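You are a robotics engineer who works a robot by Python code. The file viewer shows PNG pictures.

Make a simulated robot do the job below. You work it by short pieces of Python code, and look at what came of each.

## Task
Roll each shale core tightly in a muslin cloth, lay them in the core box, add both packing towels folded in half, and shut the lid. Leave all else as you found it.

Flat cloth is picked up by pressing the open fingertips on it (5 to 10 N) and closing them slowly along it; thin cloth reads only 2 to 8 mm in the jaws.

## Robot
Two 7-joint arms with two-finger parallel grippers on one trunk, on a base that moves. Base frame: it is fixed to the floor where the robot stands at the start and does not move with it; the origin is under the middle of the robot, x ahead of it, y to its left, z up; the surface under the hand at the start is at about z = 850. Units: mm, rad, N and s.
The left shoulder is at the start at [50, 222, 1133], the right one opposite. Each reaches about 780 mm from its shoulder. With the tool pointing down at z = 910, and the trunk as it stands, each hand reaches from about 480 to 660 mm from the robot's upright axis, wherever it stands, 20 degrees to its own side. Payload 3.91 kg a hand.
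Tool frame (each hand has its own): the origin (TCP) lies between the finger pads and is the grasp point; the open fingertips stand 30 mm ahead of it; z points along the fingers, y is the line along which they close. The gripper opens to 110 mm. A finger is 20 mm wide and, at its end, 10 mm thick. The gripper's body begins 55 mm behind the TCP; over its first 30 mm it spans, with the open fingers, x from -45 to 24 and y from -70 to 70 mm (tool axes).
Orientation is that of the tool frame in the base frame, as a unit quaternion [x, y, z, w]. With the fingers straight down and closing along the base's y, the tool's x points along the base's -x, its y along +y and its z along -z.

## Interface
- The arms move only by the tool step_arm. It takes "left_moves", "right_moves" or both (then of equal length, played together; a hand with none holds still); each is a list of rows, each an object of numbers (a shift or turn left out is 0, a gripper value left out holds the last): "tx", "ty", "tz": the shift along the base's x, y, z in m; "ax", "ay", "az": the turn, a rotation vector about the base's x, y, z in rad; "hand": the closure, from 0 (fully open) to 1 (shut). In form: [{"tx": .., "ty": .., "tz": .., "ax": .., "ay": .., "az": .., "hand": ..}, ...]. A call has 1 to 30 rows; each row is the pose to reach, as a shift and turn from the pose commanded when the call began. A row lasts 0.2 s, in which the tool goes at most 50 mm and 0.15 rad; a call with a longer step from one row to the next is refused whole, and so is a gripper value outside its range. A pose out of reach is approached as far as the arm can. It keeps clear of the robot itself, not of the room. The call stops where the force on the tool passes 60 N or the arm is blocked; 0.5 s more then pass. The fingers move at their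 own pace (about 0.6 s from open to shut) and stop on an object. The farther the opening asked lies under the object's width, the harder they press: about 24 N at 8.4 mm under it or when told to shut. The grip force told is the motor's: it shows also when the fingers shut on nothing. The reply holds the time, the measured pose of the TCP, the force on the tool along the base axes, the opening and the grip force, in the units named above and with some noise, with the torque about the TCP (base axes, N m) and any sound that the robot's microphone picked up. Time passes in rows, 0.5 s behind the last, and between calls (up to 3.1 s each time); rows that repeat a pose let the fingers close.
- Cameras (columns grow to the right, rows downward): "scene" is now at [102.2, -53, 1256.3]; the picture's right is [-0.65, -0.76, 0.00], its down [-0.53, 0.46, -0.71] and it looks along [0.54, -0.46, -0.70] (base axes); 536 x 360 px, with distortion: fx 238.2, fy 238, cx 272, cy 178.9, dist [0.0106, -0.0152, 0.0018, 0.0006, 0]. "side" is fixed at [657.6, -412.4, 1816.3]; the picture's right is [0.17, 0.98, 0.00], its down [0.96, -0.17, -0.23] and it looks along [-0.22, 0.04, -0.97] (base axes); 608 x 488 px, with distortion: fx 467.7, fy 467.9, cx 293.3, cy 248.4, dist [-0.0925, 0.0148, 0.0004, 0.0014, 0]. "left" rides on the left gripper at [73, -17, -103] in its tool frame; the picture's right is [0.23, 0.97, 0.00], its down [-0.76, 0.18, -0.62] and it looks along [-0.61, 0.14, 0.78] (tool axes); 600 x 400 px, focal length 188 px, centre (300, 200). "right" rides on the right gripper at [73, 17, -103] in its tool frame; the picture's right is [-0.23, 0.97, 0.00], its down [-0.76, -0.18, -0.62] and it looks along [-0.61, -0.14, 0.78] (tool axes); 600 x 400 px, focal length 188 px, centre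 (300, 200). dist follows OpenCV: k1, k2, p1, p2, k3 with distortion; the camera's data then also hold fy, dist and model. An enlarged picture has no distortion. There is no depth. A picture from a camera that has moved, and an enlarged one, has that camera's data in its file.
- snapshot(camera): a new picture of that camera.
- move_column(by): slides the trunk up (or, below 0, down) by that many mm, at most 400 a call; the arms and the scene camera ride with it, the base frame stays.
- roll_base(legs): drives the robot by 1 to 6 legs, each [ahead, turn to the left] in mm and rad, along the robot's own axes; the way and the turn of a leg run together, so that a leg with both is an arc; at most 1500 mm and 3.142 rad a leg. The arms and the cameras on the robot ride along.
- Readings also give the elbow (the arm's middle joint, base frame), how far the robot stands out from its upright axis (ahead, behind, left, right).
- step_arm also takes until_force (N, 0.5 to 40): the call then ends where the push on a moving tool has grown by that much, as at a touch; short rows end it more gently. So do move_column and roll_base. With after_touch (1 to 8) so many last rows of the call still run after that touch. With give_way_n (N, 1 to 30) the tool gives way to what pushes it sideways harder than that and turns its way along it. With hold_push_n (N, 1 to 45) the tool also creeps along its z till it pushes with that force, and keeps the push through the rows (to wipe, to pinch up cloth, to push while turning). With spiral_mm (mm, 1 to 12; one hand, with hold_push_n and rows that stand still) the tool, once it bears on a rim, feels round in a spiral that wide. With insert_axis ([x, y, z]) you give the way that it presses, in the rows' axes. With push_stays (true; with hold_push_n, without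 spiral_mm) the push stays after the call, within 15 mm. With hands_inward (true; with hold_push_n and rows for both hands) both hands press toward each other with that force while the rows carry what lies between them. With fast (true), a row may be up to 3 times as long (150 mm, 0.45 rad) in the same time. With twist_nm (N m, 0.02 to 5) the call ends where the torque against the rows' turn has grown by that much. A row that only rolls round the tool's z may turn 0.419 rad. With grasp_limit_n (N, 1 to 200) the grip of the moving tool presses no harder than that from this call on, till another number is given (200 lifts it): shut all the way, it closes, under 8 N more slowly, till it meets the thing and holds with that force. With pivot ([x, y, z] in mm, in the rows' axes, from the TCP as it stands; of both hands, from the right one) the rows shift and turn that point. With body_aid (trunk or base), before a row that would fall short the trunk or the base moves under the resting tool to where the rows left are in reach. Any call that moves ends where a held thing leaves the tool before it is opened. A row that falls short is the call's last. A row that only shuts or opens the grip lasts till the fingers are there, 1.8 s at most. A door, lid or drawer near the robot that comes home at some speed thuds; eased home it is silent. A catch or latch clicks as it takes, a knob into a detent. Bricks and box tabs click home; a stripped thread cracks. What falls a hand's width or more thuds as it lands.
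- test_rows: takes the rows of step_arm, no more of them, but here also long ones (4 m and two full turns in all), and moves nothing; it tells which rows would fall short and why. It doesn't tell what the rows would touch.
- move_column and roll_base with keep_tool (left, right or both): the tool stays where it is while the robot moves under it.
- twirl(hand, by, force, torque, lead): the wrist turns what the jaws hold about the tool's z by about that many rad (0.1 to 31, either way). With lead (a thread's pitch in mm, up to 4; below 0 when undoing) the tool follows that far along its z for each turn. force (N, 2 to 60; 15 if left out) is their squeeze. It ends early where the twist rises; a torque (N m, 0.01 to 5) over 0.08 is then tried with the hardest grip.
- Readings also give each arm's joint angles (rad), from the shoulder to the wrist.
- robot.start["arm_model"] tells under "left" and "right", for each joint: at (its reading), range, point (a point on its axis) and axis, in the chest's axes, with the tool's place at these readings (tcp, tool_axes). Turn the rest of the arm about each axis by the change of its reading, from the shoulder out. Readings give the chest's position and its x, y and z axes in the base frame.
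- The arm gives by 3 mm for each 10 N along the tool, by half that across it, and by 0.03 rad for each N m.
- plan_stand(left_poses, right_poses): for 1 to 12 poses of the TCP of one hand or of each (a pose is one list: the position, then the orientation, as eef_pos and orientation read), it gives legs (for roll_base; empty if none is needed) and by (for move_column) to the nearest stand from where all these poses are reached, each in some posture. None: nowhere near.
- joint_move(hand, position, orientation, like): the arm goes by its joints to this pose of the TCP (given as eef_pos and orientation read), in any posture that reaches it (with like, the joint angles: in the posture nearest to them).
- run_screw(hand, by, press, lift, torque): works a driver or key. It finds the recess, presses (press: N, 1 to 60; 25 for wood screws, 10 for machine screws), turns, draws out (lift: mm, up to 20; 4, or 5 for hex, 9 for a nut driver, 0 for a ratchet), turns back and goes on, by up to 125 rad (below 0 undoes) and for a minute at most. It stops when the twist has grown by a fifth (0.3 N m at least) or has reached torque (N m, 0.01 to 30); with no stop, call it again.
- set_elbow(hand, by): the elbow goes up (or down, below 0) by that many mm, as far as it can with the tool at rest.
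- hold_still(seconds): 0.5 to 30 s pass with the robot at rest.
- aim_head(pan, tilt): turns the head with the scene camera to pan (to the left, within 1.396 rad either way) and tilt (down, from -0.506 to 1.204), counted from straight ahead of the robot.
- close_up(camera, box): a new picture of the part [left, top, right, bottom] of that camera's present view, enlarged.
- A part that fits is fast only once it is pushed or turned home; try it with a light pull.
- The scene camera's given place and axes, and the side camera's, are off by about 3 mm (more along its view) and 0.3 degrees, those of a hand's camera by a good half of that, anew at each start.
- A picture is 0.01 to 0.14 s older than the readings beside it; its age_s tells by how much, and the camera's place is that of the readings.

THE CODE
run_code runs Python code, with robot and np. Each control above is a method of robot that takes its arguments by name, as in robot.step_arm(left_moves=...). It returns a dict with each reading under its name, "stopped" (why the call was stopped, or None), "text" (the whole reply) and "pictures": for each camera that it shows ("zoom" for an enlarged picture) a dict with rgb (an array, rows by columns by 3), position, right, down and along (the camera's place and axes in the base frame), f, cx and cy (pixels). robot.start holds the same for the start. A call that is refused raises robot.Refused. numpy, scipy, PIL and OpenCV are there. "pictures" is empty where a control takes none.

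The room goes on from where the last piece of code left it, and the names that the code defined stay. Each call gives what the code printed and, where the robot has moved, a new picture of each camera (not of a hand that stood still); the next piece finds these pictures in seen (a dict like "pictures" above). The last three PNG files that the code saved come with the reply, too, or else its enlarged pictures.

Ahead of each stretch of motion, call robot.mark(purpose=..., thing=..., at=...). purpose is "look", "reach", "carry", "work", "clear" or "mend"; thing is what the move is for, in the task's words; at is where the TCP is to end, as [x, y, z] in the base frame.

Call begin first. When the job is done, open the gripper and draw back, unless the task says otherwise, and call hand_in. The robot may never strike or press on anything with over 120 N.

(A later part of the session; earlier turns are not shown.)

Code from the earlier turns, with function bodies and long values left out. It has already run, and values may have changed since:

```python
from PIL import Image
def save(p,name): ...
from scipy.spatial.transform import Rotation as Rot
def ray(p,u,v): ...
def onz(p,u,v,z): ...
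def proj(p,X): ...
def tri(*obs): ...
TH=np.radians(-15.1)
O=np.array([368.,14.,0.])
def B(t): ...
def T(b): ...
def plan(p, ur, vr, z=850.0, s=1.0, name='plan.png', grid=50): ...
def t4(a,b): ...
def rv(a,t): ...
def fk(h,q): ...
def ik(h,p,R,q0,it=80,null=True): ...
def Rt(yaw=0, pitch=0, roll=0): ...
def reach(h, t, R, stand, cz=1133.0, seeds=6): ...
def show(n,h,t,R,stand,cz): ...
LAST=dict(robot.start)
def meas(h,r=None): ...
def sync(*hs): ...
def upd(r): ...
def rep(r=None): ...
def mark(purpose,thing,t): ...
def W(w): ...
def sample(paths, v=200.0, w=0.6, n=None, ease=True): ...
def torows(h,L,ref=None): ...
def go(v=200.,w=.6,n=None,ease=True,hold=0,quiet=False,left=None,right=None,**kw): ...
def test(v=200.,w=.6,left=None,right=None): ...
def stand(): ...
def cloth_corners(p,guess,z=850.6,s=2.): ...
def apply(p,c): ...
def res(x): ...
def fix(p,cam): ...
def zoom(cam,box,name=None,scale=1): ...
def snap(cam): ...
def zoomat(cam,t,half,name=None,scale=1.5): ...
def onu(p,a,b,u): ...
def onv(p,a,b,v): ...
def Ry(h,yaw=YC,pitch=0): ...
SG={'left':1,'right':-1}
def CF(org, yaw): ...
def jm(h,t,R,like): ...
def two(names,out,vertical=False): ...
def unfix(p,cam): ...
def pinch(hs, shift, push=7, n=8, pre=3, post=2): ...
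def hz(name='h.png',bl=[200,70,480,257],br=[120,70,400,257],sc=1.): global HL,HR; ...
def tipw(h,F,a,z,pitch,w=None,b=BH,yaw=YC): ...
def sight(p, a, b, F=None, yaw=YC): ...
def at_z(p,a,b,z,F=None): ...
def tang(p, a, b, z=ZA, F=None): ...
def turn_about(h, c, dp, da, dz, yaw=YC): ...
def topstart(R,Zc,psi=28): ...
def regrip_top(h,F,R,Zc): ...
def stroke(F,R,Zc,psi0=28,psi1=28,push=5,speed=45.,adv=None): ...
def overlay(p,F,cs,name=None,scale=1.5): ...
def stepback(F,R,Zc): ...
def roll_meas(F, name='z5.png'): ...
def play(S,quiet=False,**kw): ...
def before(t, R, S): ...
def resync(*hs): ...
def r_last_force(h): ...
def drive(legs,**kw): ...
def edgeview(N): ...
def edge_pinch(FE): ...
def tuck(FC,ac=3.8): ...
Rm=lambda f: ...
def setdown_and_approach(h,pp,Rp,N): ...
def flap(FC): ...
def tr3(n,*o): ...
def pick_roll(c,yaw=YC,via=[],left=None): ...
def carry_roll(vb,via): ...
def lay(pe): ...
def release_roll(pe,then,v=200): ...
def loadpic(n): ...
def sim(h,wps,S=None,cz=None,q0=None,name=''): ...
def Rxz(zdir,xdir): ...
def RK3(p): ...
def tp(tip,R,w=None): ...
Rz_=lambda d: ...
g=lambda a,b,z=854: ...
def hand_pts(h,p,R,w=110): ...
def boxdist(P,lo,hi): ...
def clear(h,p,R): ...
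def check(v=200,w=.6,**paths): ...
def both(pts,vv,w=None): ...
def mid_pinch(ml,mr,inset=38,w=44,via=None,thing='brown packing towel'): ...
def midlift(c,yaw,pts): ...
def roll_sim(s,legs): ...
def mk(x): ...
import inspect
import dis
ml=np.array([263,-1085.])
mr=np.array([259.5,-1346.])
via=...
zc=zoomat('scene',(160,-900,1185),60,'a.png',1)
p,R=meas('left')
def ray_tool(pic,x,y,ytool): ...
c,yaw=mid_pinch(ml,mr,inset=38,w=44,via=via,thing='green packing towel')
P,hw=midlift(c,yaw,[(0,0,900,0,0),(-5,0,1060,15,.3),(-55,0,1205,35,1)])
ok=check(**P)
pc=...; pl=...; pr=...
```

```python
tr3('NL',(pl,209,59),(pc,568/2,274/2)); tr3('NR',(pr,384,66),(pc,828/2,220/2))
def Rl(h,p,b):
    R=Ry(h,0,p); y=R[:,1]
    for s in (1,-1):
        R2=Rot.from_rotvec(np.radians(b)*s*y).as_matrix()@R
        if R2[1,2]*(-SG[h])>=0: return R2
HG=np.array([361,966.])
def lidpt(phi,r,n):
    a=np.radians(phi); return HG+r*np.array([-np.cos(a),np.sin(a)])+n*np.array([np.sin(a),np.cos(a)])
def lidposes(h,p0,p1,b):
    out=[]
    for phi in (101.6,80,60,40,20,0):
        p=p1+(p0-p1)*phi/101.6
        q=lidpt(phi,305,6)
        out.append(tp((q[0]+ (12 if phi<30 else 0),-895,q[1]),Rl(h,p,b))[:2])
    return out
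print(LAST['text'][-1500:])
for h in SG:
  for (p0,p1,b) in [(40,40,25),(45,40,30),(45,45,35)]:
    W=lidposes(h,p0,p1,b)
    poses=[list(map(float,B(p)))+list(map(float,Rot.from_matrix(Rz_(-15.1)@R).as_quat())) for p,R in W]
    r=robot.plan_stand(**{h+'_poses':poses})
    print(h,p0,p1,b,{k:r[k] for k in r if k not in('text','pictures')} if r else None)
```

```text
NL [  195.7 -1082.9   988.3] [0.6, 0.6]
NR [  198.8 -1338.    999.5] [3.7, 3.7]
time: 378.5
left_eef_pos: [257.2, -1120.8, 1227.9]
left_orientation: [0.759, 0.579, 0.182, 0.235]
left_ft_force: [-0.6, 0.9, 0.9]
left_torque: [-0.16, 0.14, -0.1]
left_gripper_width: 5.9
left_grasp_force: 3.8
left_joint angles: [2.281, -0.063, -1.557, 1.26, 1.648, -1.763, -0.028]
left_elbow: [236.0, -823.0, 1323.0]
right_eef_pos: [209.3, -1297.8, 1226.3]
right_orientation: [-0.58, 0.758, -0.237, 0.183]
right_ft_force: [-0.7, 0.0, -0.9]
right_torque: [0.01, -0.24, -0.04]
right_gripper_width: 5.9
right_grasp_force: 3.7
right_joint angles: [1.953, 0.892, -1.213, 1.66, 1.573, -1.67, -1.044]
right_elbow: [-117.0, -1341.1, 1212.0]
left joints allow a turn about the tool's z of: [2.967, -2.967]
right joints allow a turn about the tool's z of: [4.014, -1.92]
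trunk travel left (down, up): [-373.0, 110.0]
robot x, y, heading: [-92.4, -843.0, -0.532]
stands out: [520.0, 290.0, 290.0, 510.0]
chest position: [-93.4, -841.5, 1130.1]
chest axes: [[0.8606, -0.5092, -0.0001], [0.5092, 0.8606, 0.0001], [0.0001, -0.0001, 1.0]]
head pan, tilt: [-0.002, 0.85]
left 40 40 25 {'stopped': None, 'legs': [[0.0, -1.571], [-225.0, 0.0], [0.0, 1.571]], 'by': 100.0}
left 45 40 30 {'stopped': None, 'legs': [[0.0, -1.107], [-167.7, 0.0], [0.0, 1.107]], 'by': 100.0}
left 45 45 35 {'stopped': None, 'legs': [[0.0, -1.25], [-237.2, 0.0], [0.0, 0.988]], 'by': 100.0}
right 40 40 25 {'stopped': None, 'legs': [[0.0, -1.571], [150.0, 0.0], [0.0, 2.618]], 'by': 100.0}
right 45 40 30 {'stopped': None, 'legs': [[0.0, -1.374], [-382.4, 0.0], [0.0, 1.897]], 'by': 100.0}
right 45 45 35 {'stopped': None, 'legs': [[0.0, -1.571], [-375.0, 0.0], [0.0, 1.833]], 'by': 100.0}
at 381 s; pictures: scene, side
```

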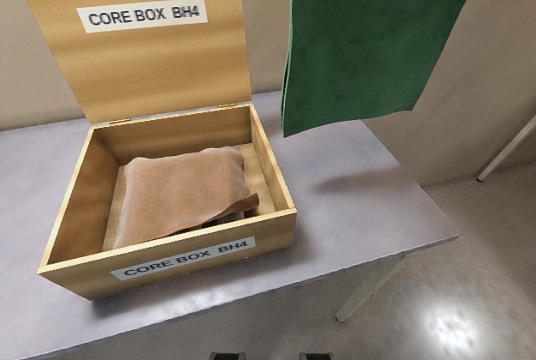

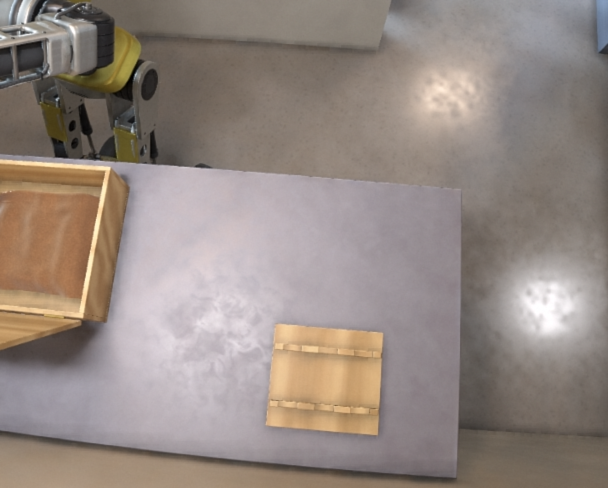

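```python
am=robot.start['arm_model']
print({h:[(np.round(j['range'],2)) for j in am[h]['joints']] if 'joints' in am[h] else am[h].keys() for h in SG})
print(am['right'])
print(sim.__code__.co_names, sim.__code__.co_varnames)
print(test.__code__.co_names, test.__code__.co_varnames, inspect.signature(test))
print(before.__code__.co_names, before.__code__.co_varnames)
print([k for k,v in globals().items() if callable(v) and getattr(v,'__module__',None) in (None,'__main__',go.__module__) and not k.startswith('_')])
```

```text
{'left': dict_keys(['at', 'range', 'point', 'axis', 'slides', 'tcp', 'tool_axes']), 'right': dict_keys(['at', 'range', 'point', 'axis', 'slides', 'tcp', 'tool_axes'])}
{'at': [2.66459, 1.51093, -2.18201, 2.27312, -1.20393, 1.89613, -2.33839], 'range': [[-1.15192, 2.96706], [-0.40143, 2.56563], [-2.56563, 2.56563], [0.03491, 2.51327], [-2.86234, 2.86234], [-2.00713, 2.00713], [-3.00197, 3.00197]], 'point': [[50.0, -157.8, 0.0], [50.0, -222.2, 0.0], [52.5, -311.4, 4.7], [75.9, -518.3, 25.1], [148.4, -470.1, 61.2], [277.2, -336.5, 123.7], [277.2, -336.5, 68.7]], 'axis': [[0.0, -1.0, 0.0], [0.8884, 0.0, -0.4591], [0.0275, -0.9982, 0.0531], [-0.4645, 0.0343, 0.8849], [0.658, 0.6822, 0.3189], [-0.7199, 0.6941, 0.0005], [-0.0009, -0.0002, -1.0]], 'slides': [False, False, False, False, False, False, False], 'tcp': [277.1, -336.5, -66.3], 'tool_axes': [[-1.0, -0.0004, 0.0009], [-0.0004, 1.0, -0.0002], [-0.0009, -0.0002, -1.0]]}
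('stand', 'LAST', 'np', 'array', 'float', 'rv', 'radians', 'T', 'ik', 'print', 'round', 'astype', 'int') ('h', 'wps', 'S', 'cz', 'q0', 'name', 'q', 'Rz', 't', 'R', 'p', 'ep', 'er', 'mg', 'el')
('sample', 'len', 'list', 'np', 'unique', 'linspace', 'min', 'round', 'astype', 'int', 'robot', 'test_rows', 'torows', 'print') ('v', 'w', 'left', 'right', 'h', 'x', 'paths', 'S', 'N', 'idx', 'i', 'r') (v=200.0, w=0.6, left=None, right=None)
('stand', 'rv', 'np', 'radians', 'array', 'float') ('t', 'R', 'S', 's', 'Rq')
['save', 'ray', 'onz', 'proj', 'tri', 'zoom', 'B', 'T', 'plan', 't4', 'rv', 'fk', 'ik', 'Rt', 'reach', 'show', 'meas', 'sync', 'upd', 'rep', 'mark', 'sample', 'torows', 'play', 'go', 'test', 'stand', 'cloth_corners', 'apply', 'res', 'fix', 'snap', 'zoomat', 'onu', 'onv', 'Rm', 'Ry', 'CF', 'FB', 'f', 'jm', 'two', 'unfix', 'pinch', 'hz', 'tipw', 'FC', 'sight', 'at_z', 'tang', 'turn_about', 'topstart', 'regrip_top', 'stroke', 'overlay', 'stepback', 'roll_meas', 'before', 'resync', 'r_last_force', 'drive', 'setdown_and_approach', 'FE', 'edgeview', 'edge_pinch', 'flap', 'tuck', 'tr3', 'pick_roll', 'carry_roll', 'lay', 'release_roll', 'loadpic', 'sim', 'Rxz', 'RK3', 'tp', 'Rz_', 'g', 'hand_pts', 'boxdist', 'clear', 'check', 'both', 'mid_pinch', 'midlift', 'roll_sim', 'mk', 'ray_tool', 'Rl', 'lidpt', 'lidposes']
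at 381 s; pictures: none, as the robot has not moved
```

```python
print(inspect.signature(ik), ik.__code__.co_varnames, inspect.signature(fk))
import io,contextlib
for S,cz in [((-260,-945,8),1230),((-290,-945,10),1230),((-260,-945,20),1230),((-260,-945,0),1230)]:
  for h in SG:
    print(S,h)
    W=lidposes(h,45,40,15)
    sim(h,[W[0],W[1],W[3],W[4],W[5]],S,cz)
    w=W[-1][0]-190*W[-1][1][:,2]; print('  end wrist',w.round(), 'rel',(Rz_(-S[2])@(w-np.array([S[0],S[1],0]))).round())
```

```text
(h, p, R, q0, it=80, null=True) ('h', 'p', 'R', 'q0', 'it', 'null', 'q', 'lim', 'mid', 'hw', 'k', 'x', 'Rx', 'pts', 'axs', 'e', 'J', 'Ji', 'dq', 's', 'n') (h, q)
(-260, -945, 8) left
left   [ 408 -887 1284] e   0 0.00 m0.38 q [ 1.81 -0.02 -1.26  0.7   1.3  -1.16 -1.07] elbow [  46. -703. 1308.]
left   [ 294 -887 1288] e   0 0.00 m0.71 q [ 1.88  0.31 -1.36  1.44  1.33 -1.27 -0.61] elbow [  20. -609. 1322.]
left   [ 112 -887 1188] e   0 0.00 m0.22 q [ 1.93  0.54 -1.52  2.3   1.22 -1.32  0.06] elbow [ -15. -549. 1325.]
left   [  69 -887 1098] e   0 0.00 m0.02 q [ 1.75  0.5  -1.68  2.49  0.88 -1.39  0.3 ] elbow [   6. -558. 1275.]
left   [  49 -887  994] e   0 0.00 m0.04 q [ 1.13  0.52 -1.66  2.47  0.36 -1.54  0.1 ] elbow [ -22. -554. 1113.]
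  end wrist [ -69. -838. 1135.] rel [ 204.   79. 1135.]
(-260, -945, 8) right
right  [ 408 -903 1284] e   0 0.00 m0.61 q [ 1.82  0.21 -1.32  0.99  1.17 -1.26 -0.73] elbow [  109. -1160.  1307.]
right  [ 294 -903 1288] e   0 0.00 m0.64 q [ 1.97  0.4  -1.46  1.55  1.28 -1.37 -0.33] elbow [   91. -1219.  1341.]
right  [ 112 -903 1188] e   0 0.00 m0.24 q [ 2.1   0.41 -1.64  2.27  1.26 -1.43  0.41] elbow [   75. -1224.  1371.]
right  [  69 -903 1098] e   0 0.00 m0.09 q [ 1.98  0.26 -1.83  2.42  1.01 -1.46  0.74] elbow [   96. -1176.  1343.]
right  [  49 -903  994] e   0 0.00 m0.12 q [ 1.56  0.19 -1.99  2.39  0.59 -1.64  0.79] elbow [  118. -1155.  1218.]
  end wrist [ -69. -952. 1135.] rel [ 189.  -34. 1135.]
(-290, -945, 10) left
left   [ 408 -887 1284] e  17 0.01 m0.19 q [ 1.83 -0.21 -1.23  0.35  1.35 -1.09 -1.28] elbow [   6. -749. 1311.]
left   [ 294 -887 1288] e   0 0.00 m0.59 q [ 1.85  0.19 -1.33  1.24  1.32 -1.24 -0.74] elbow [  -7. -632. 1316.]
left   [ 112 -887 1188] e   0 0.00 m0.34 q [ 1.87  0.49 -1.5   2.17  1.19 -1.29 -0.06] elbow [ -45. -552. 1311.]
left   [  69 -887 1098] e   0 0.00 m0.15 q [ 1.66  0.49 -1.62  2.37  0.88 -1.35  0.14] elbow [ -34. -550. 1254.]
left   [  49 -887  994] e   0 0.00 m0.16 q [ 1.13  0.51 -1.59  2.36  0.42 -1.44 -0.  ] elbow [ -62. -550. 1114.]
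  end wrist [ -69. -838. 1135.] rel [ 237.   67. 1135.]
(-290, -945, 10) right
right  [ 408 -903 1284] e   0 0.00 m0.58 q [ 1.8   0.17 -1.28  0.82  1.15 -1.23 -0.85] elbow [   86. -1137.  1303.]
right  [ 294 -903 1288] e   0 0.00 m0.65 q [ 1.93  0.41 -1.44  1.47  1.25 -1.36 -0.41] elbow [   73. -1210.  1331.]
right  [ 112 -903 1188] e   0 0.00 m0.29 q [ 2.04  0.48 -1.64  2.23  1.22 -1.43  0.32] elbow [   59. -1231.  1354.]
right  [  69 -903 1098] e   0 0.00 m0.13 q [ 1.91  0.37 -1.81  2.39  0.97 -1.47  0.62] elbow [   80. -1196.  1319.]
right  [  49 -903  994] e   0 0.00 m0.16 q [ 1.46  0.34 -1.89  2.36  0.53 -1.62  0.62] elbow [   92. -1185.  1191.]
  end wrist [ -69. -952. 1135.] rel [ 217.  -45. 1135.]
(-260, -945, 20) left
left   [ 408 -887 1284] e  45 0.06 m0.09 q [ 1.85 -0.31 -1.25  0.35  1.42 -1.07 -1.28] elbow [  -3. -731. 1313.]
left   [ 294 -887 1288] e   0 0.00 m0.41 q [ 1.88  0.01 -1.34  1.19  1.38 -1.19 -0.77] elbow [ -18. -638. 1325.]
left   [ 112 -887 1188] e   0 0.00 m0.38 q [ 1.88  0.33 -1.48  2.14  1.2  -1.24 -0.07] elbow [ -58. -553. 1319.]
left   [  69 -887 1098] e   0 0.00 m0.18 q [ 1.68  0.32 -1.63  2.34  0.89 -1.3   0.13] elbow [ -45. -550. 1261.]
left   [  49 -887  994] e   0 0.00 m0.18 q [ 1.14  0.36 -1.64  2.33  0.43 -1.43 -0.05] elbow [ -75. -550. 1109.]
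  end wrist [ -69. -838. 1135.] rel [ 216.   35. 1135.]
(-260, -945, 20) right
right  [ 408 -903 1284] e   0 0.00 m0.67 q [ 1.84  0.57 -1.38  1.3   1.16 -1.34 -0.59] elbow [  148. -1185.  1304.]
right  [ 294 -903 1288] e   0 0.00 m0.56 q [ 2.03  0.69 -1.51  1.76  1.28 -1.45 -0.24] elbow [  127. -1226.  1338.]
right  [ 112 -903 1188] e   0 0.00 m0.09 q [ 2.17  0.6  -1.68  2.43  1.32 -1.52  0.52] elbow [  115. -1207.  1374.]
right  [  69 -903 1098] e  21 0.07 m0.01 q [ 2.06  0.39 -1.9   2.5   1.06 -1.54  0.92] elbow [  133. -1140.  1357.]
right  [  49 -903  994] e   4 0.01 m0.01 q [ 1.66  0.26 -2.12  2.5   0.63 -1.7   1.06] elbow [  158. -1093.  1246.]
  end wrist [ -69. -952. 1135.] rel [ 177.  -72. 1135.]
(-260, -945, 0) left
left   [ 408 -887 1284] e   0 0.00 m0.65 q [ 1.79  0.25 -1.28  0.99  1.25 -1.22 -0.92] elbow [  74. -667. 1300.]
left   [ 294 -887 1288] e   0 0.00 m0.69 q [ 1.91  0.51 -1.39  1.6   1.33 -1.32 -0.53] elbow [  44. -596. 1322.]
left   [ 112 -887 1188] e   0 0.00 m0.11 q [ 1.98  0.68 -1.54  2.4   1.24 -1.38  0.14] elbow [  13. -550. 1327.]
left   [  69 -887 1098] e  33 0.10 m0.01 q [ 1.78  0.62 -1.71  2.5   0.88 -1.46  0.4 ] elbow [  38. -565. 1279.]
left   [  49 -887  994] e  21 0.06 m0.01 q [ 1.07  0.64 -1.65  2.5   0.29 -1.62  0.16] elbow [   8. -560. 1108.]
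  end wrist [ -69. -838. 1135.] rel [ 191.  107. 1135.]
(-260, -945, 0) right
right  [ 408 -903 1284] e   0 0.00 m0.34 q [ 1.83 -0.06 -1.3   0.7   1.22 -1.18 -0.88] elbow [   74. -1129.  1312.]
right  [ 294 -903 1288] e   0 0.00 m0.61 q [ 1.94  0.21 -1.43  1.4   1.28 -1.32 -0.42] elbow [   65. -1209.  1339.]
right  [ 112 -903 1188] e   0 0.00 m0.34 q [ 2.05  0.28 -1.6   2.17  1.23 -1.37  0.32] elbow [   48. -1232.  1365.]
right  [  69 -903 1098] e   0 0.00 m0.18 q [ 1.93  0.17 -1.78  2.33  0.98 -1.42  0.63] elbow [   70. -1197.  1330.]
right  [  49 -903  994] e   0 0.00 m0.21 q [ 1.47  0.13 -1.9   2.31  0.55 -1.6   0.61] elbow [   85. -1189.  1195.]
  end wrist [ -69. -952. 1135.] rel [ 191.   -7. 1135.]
at 381 s; pictures: none, as the robot has not moved
```

```python
def testS(S,dz,**paths):
    Q={}
    for h,W in paths.items():
        Q[h]=[]
        for w in W:
            t,R=before(w[0],w[1],S); Q[h].append((t-np.array([0,0,dz]),R,None))
    return test(**Q)
for S in [(-290,-945,10),(-310,-945,12),(-330,-930,14),(-270,-945,8)]:
    for (p0,p1,b) in [(45,40,15),(45,45,25)]:
        W=lidposes('right',p0,p1,b)
        park=(np.array([110,-690,1170.]),Ry('left',0,10))
        print(S,p0,p1,b)
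        testS(S,100,right=[(np.array([200,-990,1200.]),Ry('right',0,20))]+W,left=[park]*7)
    VG={'left':-895+hw,'right':-895-hw}
    PT=both([(300,1195,38),(320,1140,38),(294,1110,36),(208,1026,26),(136,956,16),(112,930,12)],VG)
    print('towel'); testS(S,0,**PT)
```

```text
(-290, -945, 10) 45 40 15
34 rows: every row is in reach
(-290, -945, 10) 45 45 25
34 rows: every row is in reach
towel
15 rows: every row is in reach
(-310, -945, 12) 45 40 15
33 rows: every row is in reach
(-310, -945, 12) 45 45 25
33 rows: every row is in reach
towel
16 rows: every row is in reach
(-330, -930, 14) 45 40 15
32 rows: every row is in reach
(-330, -930, 14) 45 45 25
32 rows: every row is in reach
towel
16 rows: every row is in reach
(-270, -945, 8) 45 40 15
35 rows: every row is in reach
(-270, -945, 8) 45 45 25
35 rows: every row is in reach
towel
15 rows: every row is in reach
at 381 s; pictures: scene, side
```

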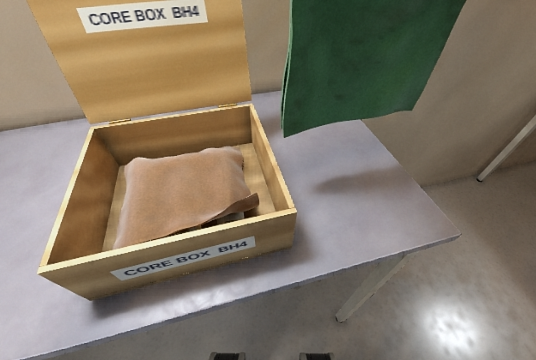

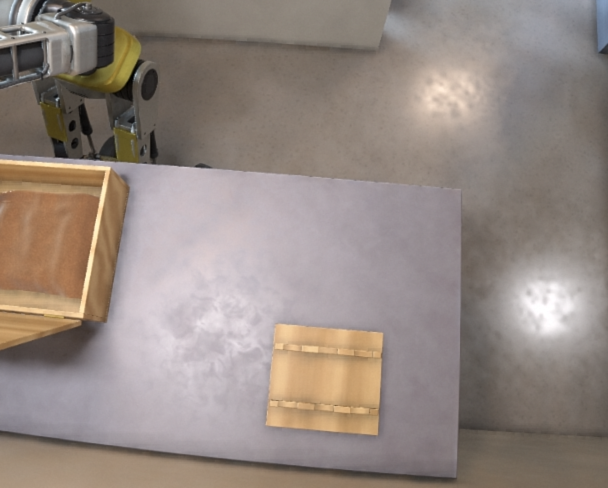

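```python
ps=snap('side')
for x,y in [(379,49),(150,37),(260,43)]:
    print(T(onz(ps,x,y,0)))
print(stand())
lg=[[-78,np.radians(25.5)]]
print(roll_sim(stand(),lg)[-1])
zoomat('scene',(150,-930,915),150,'a.png',2)
```

```text
[-984.88  -66.96    0.  ]
[ -968.57 -1117.11     0.  ]
[-969.12 -606.15    0.  ]
(np.float64(-221.2512353500456), np.float64(-947.3463204425711), np.float64(-15.381354700959799))
[-298.53 -943.79    0.18]
at 381 s; pictures: a.png
```

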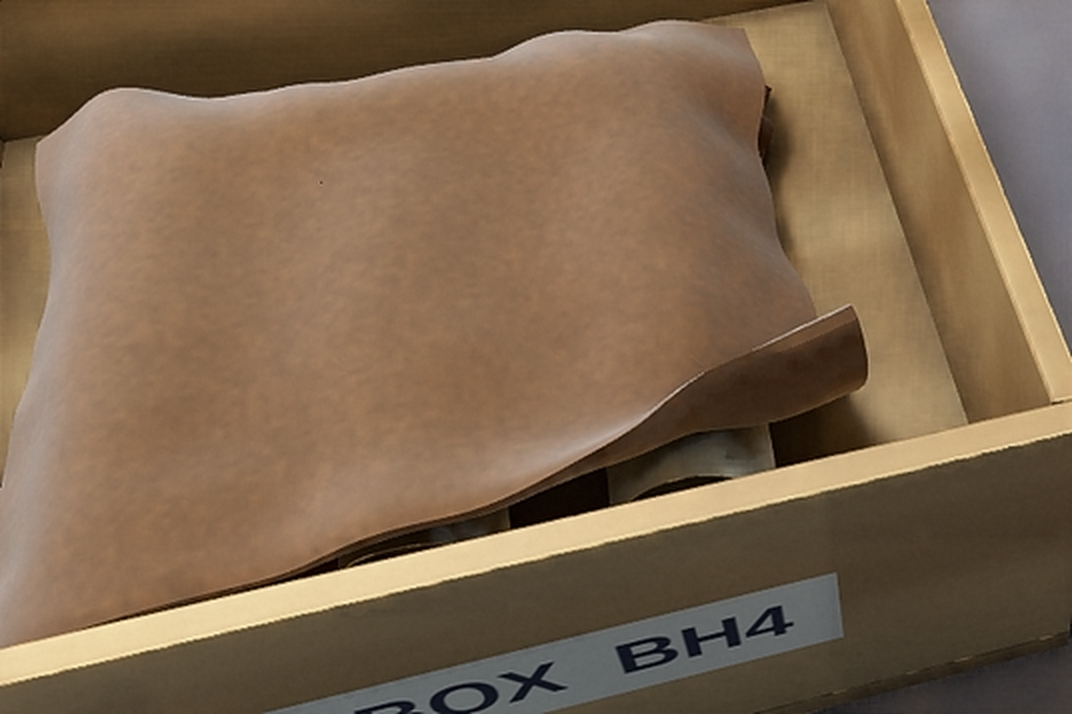

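```python
mark('carry','green packing towel into the core box',(148,-926,1227))
drive(lg)
VG={'left':-895+hw,'right':-895-hw}
P=both([(303,1192,38)],VG)
ok=check(**P)
if ok:
    mark('carry','green packing towel into the core box',(106,-803,958))
    go(**P,v=140,w=0.4)
pl=snap('left'); pr=snap('right'); pc=snap('scene')
zoomat('side',(280,-830,1000),170,'a.png',1)
Image.fromarray(pc['rgb']).resize((1072,720)).save('b.png')
```

```text
t 382.5 stopped: None
 left  p [ 147.5 -922.5 1227.9] z [ 0.51  0.26 -0.82] x [-0.44  0.9   0.  ] F [ 0.4  0.2 -1.2] w 5.9 g 3.8 q [ 2.28 -0.07 -1.56  1.26  1.64 -1.76 -0.02]
 right p [  228.2 -1086.1  1227.1] z [ 0.52  0.25 -0.82] x [ 0.44 -0.9  -0.  ] F [-0.7  0.4 -0.3] w 5.9 g 3.5 q [ 1.95  0.89 -1.21  1.67  1.57 -1.66 -1.04]
 base [-300.3 -940.7] 10.9 chest z 1130.2
left {'lid': 123, 'box': 255, 'table': 366, 'wall': 294}
right {'lid': 123, 'box': 255, 'table': 366, 'wall': 294}
hands 77
7 rows: every row is in reach
t 385.4 stopped: None
 left  p [ 284.7 -803.7 1215.1] z [ 0.61 -0.   -0.79] x [ 0.  1. -0.] F [-2.3 -1.2  0.1] w 5.9 g 3.5 q [ 2.06  0.19 -1.55  1.07  1.51 -1.39 -0.84]
 right p [ 283.8 -986.7 1215.3] z [ 0.61 -0.   -0.79] x [ 0. -1.  0.] F [-0.4 -1.3 -0.3] w 5.9 g 3.2 q [ 1.97  0.48 -1.37  1.4   1.26 -1.7  -0.54]
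 base [-300.5 -940.8] 10.9 chest z 1130.2
 > left joints allow a turn about the tool's z of: [2.094, -3.84]
 > right joints allow a turn about the tool's z of: [3.665, -2.443]
at 387 s; pictures: scene, right, left, side, a.png, b.png
```

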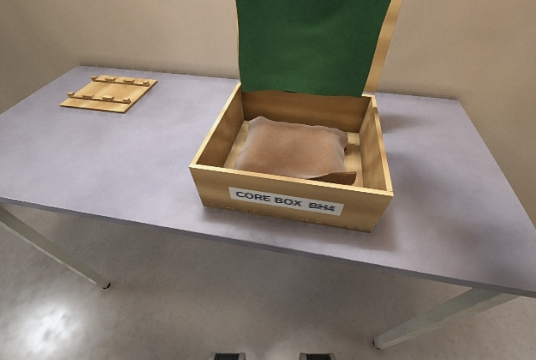

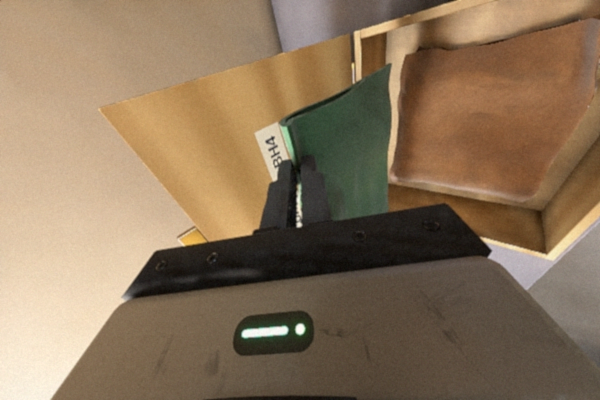

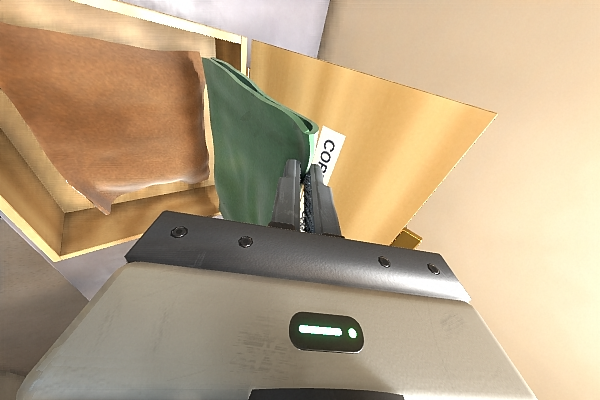

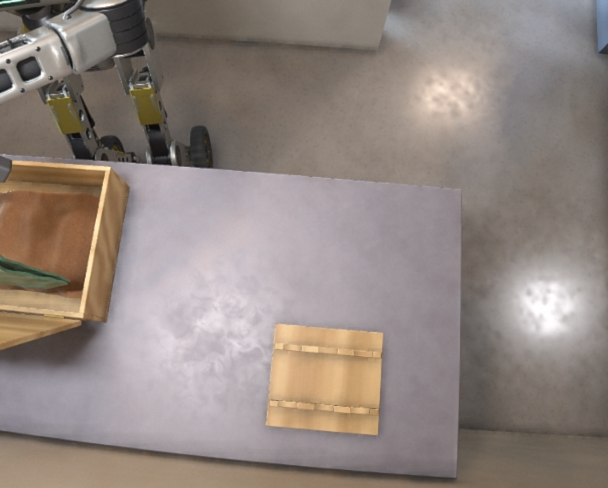

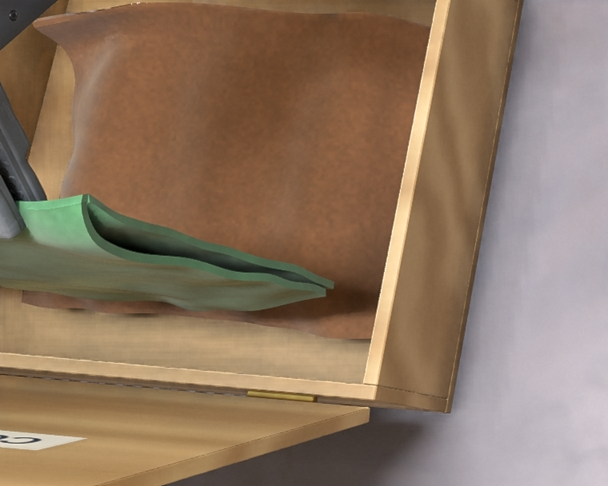

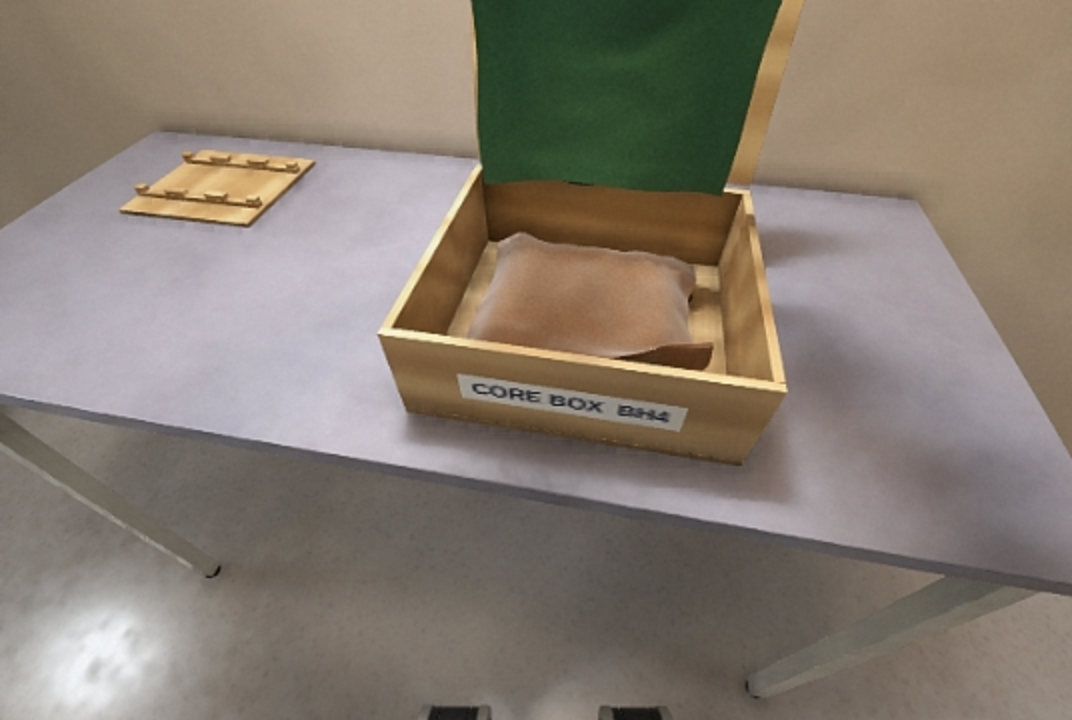

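```python
tr3('L corner',(pl,202,57),(pc,483/2,183/2))
tr3('R corner',(pr,391,64),(pc,724/2,194/2))
tr3('lip end',(pl,107,214),(pc,712/2,343/2))
zs=zoomat('side',(280,-830,1000),170,'a.png',1)
tr3('L corner side',(pl,202,57),(zs,334,286))
tr3('lip end side',(zs,34,22),(pc,712/2,343/2))
print(T(onz(zs,380,339,885)),T(onz(zs,200,322,890)),T(onz(zs,22,305,885)),T(onz(zs,250,12,912)))
```

```text
L corner [ 294.3 -761.3  976. ] [1.4, 1.4]
R corner [  299.6 -1019.3   988.3] [3.4, 3.4]
lip end [  134.3 -1018.1   929.2] [0.0, 0.0]
L corner side [ 294.9 -762.1  974.2] [0.8, 0.8]
lip end side [  132.7 -1016.9   929.8] [1.0, 1.0]
[ 316.17 -769.61  885.  ] [ 315.65 -887.05  890.  ] [  314.19 -1009.81   885.  ] [ 107.98 -885.98  912.  ]
at 387 s; pictures: a.png
```

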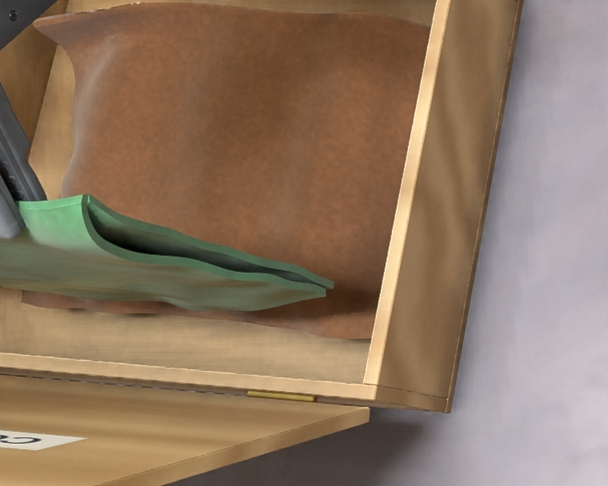

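```python
VG={'left':-897+hw,'right':-897-hw}
P2=both([(317,1160,38),(322,1134,38),(298,1112,36),(212,1026,27),(160,958,20),(138,929,16),(108,923,13)],VG)
ok=check(**P2)
if ok:
    mark('carry','green packing towel onto the brown one in the core box',(101,-805,952))
    go(**P2,v=[130,130,130,130,120,100,70],w=0.5)
zoomat('side',(205,-860,910),190,'a.png',1)
zoomat('scene',(205,-895,910),230,'b.png',2)
hz(bl=[230,60,500,240],br=[110,60,380,240])
```

```text
left {'lid': 98, 'box': 34, 'table': 140, 'wall': 278}
right {'lid': 98, 'box': 34, 'table': 140, 'wall': 278}
hands 83
11 rows: every row is in reach
t 390.7 stopped: None
 left  p [ 100.9 -805.3  952.3] z [ 0.23  0.   -0.97] x [-0.  1.  0.] F [0.5 0.2 0.5] w 5.9 g 3.8 q [ 1.78  0.5  -1.77  1.95  1.48 -1.35 -0.29]
 right p [ 101.5 -988.8  952.2] z [ 0.22 -0.   -0.97] x [-0. -1.  0.] F [-0.7  0.7 -0.2] w 5.9 g 3.0 q [ 1.54  0.68 -1.51  2.14  1.35 -1.64  0.06]
 base [-300.5 -940.8] 10.9 chest z 1129.3
 > left joints allow a turn about the tool's z of: [2.618, -3.316]
 > right joints allow a turn about the tool's z of: [2.967, -2.967]
at 391 s; pictures: scene, right, left, side, a.png, b.png, h.png
```

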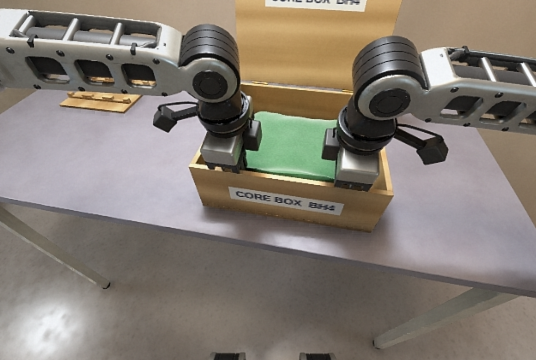

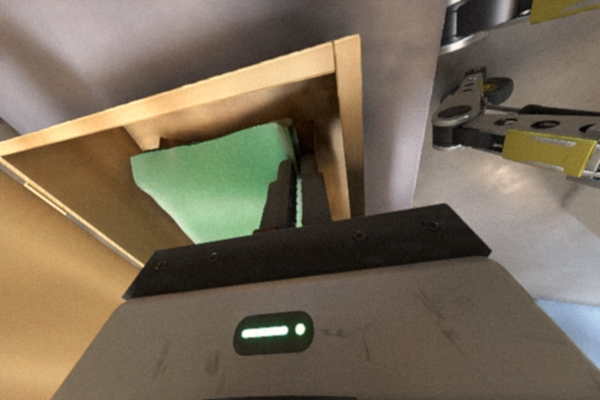

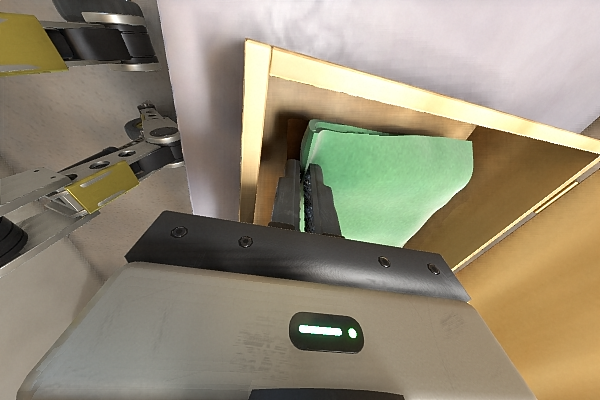

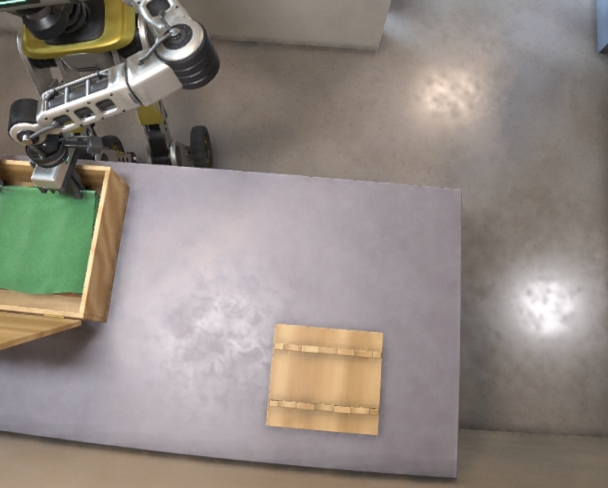

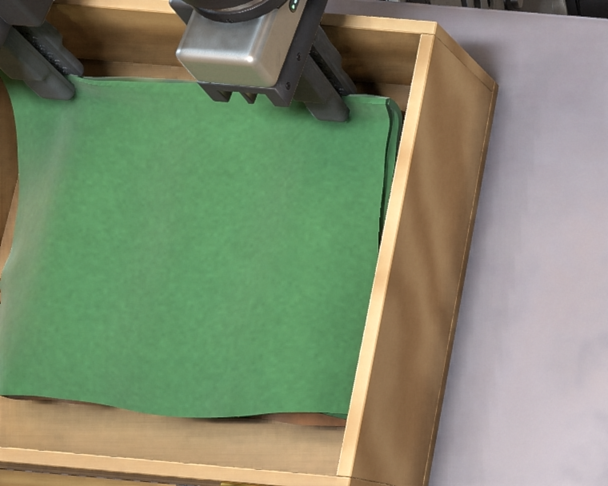

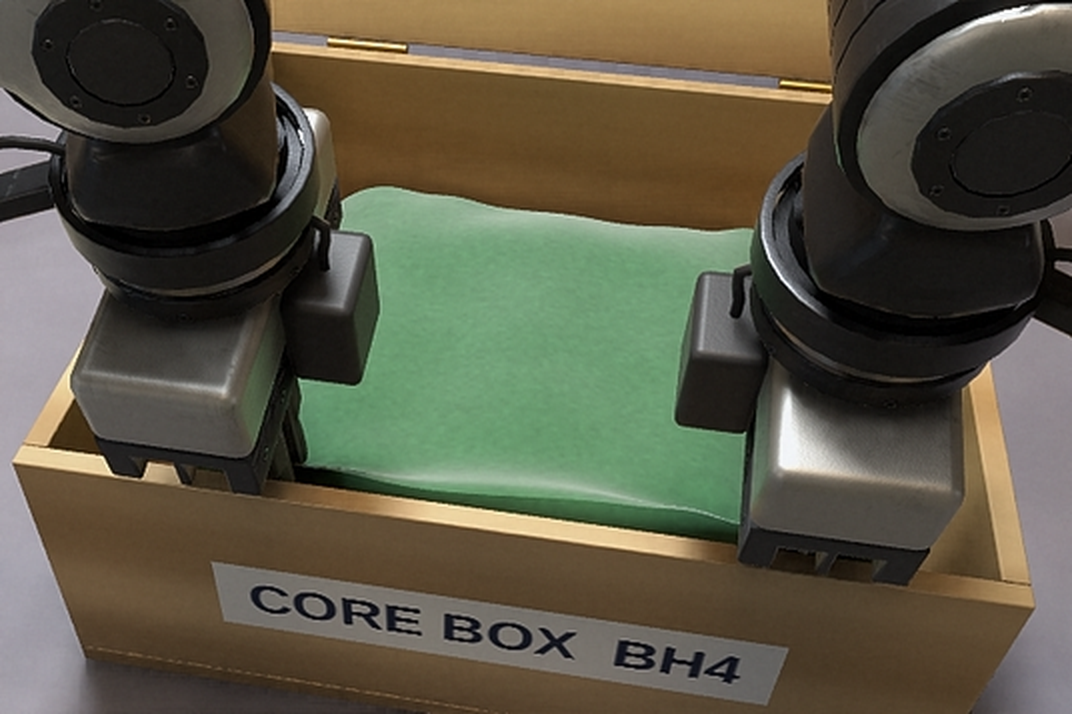

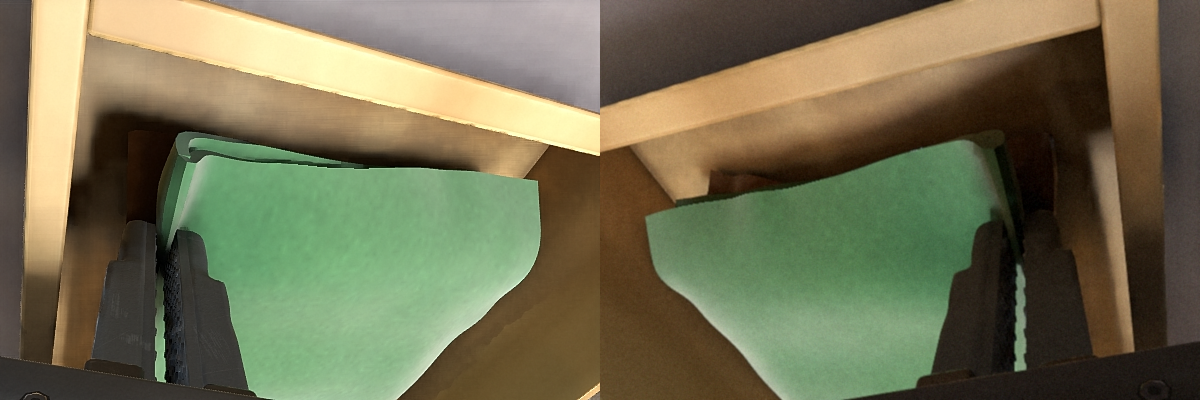

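```python
mark('clear','green packing towel',(150,-960,1090))
P={h:[tp((110,VG[h],924),Ry(h,0,11),24),tp((112,VG[h],927),Ry(h,0,10),24),tp((116,VG[h],985),Ry(h,0,6),28)] for h in SG}
P['left'].append(tp((90,-640,1030),Ry('left',0,6),40))
P['right'].append(tp((175,-945,1075),Rl('right',25,8),56))
ok=check(**P)
if ok:
    go(**P,v=[6,12,110,180])
    mark('reach','core box lid',(415,-900,1285))
    upd(robot.move_column(by=100)); resync(); rep()
zoomat('side',(205,-860,910),190,'a.png',1)
zoomat('scene',(205,-895,910),230,'b.png',2)
```

```text
Traceback (most recent call last):
  File "code114", line 5, in <module>
    ok=check(**P)
  File "code80", line 18, in check
    S=sample(paths,v,w)
  File "code9", line 34, in sample
    P.append(P[-1] if wp[0] is None else np.array(wp[0],float));Rs.append(Rs[-1] if wp[1] is None else wp[1]);G.append(G[-1] if wp[2] is None else W(wp[2]))
                                                                                                                                                   ~^^^^^^^
TypeError: 'list' object is not callable
at 391 s; pictures: none, as the robot has not moved
```

```python
W=lambda w: float(np.clip(1-w/110.,0,1))
import types
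def names(co):
    s=set(i.argval for i in dis.get_instructions(co) if i.opname in('LOAD_GLOBAL',))
    for k in co.co_consts:
        if isinstance(k,types.CodeType): s|=names(k)
    return s
used=set()
for fn in [sample,play,go,check,torows,clear,hand_pts,boxdist,upd,resync,rep,mark,meas,B,T,stand,test,snap,zoom,zoomat,onz,tri,tr3,plan,hz,Ry,Rt,tp,drive,sim,ik,fk,before,fix,proj,ray,save]:
    used|=names(fn.__code__)
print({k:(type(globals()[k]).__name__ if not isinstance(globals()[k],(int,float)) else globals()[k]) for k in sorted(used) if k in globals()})
print(O,TH)
```

```text
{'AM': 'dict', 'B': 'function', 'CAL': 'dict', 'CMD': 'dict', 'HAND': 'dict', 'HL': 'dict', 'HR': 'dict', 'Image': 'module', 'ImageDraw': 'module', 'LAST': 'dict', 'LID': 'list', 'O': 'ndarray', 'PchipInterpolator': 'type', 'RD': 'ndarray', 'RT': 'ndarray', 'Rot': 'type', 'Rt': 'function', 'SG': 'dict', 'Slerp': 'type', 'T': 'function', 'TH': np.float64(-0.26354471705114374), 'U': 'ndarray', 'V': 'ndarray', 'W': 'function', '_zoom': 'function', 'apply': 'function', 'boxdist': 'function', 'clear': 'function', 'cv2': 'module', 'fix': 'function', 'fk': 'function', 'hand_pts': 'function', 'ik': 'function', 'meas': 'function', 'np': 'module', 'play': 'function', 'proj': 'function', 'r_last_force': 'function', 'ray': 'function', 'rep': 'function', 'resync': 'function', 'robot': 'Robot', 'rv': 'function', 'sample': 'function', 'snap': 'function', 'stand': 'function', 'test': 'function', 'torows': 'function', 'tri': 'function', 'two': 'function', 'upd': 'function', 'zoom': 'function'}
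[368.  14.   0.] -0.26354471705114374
at 391 s; pictures: none, as the robot has not moved
```

```python
ok=check(**P)
if ok:
    mark('clear','green packing towel',(162,-949,1102))
    go(**P,v=[6,12,110,180])
    mark('reach','core box lid',(415,-900,1285))
    upd(robot.move_column(by=100)); resync(); rep()
zoomat('side',(205,-860,910),190,'a.png',1)
zoomat('scene',(205,-895,910),230,'b.png',2)
```

```text
left {'lid': 202, 'box': 44, 'table': 142, 'wall': 423}
right {'lid': 196, 'box': 44, 'table': 142, 'wall': 396}
hands 83
9 rows: every row is in reach
t 394.3 stopped: None
 left  p [  86.4 -640.3 1059.8] z [ 0.1  -0.   -0.99] x [-0.  1. -0.] F [-0.6  0.4 -0.8] w 39.2 g 0.0 q [ 1.94  0.92 -1.64  1.85  1.77 -1.65 -0.82]
 right p [ 162.  -949.3 1102.3] z [ 0.42  0.14 -0.9 ] x [ 0.06 -0.99 -0.12] F [-0.6 -0.9 -1.1] w 57.1 g 0.2 q [ 1.79  0.58 -1.33  1.91  1.44 -1.68 -0.11]
 base [-300.5 -940.8] 10.9 chest z 1129.7
 > left joints allow a turn about the tool's z of: [2.094, -3.84]
 > right joints allow a turn about the tool's z of: [3.142, -2.793]
t 396.0 stopped: None
 left  p [  86.5 -639.7 1158.5] z [ 0.1   0.   -0.99] x [-0.  1.  0.] F [-1.4 -0.4  0.9] w 39.2 g 0.1 q [ 1.94  0.92 -1.65  1.85  1.77 -1.64 -0.82]
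 right p [ 162.1 -949.3 1200.9] z [ 0.42  0.14 -0.9 ] x [ 0.06 -0.99 -0.12] F [-0.2  0.9 -0.3] w 57.1 g 0.2 q [ 1.79  0.59 -1.34  1.92  1.43 -1.67 -0.11]
 base [-300.5 -940.8] 10.9 chest z 1231.6
at 396 s; pictures: scene, right, left, side, a.png, b.png
```

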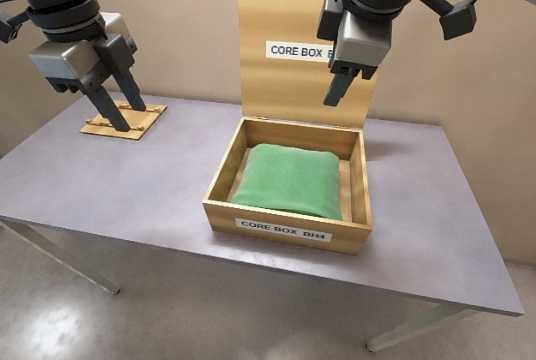

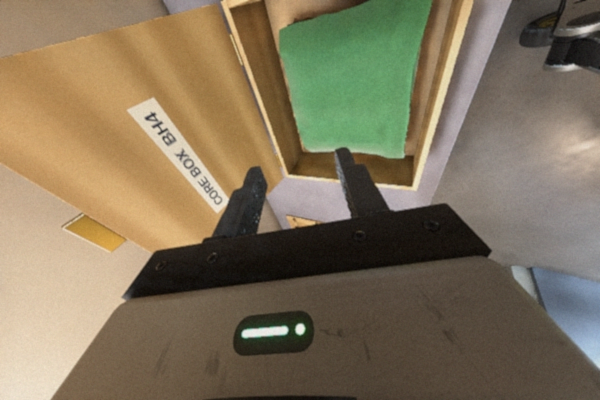

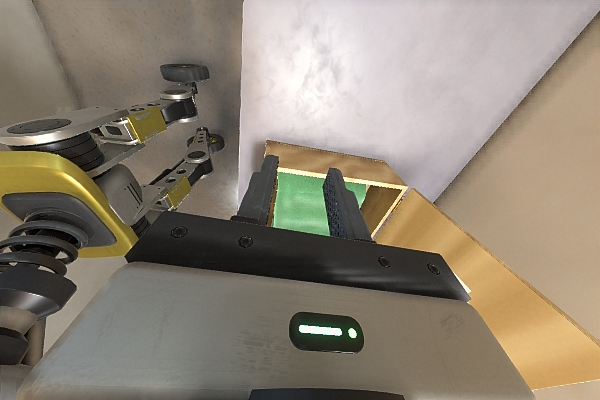

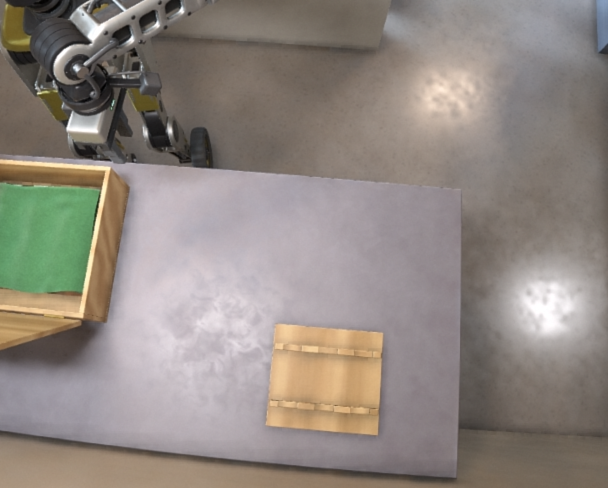

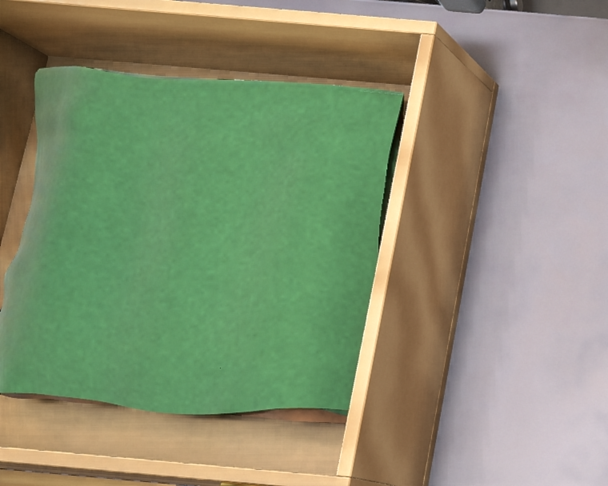

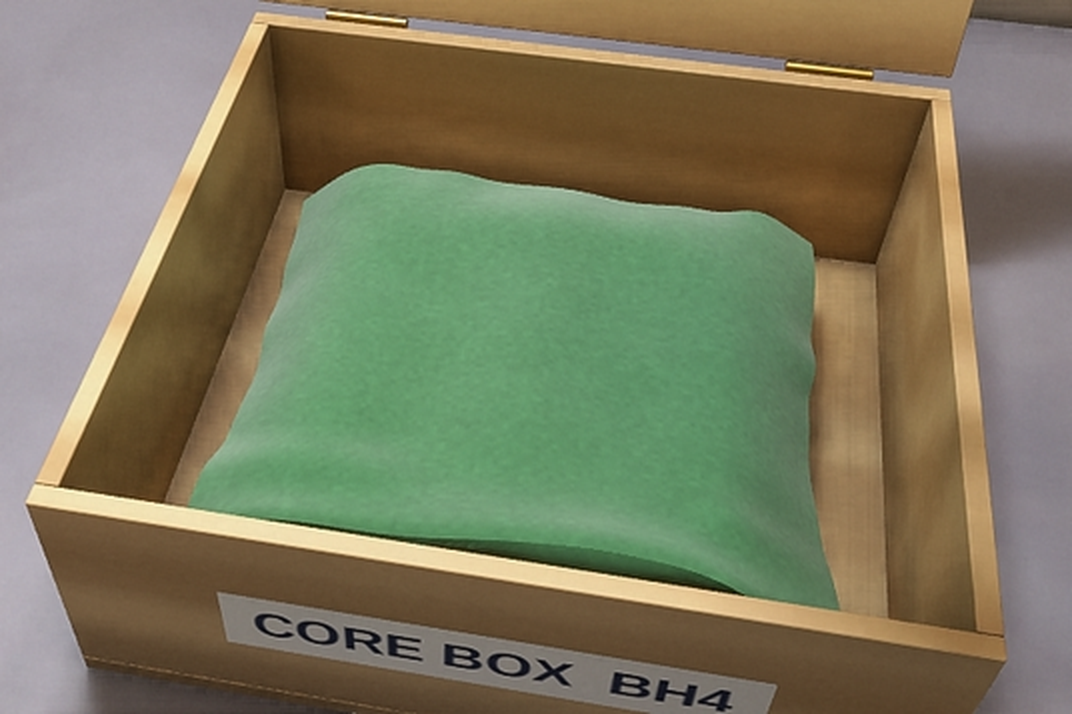

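```python
z1=zoomat('side',(360,-765,966),50,'a.png',1)
z2=zoomat('scene',(360,-765,966),50,'b.png',1)
z3=zoomat('right',(430,-895,1273),50,'c.png',1)
```

```text
at 396 s; pictures: a.png, b.png, c.png
```

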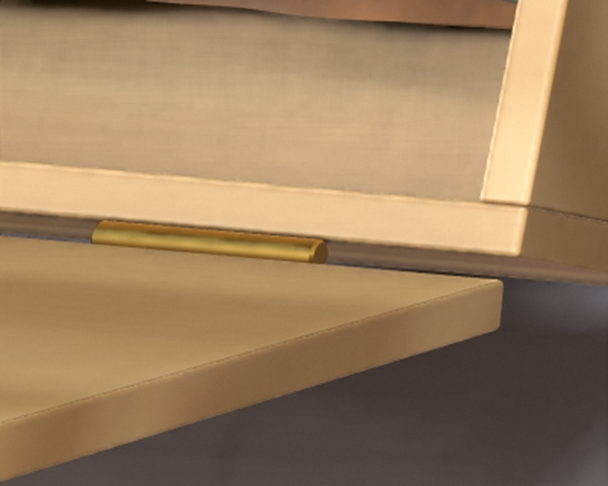

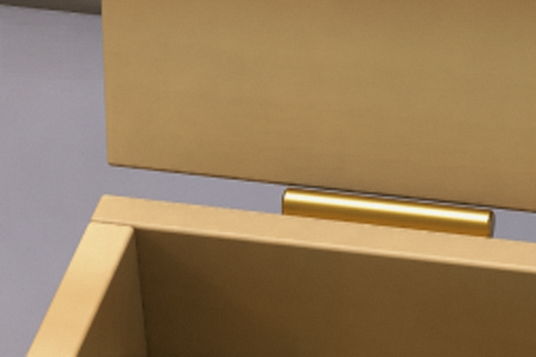

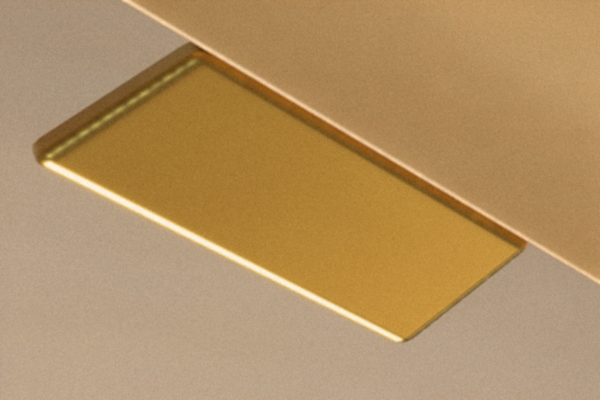

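```python
z4=zoomat('left',(365,-730,975),50,'a.png',1)
z5=zoomat('right',(200,-895,915),170,'b.png',2)
z6=zoomat('right',(360,-1005,966),60,'c.png',1)
```

```text
at 396 s; pictures: a.png, b.png, c.png
```

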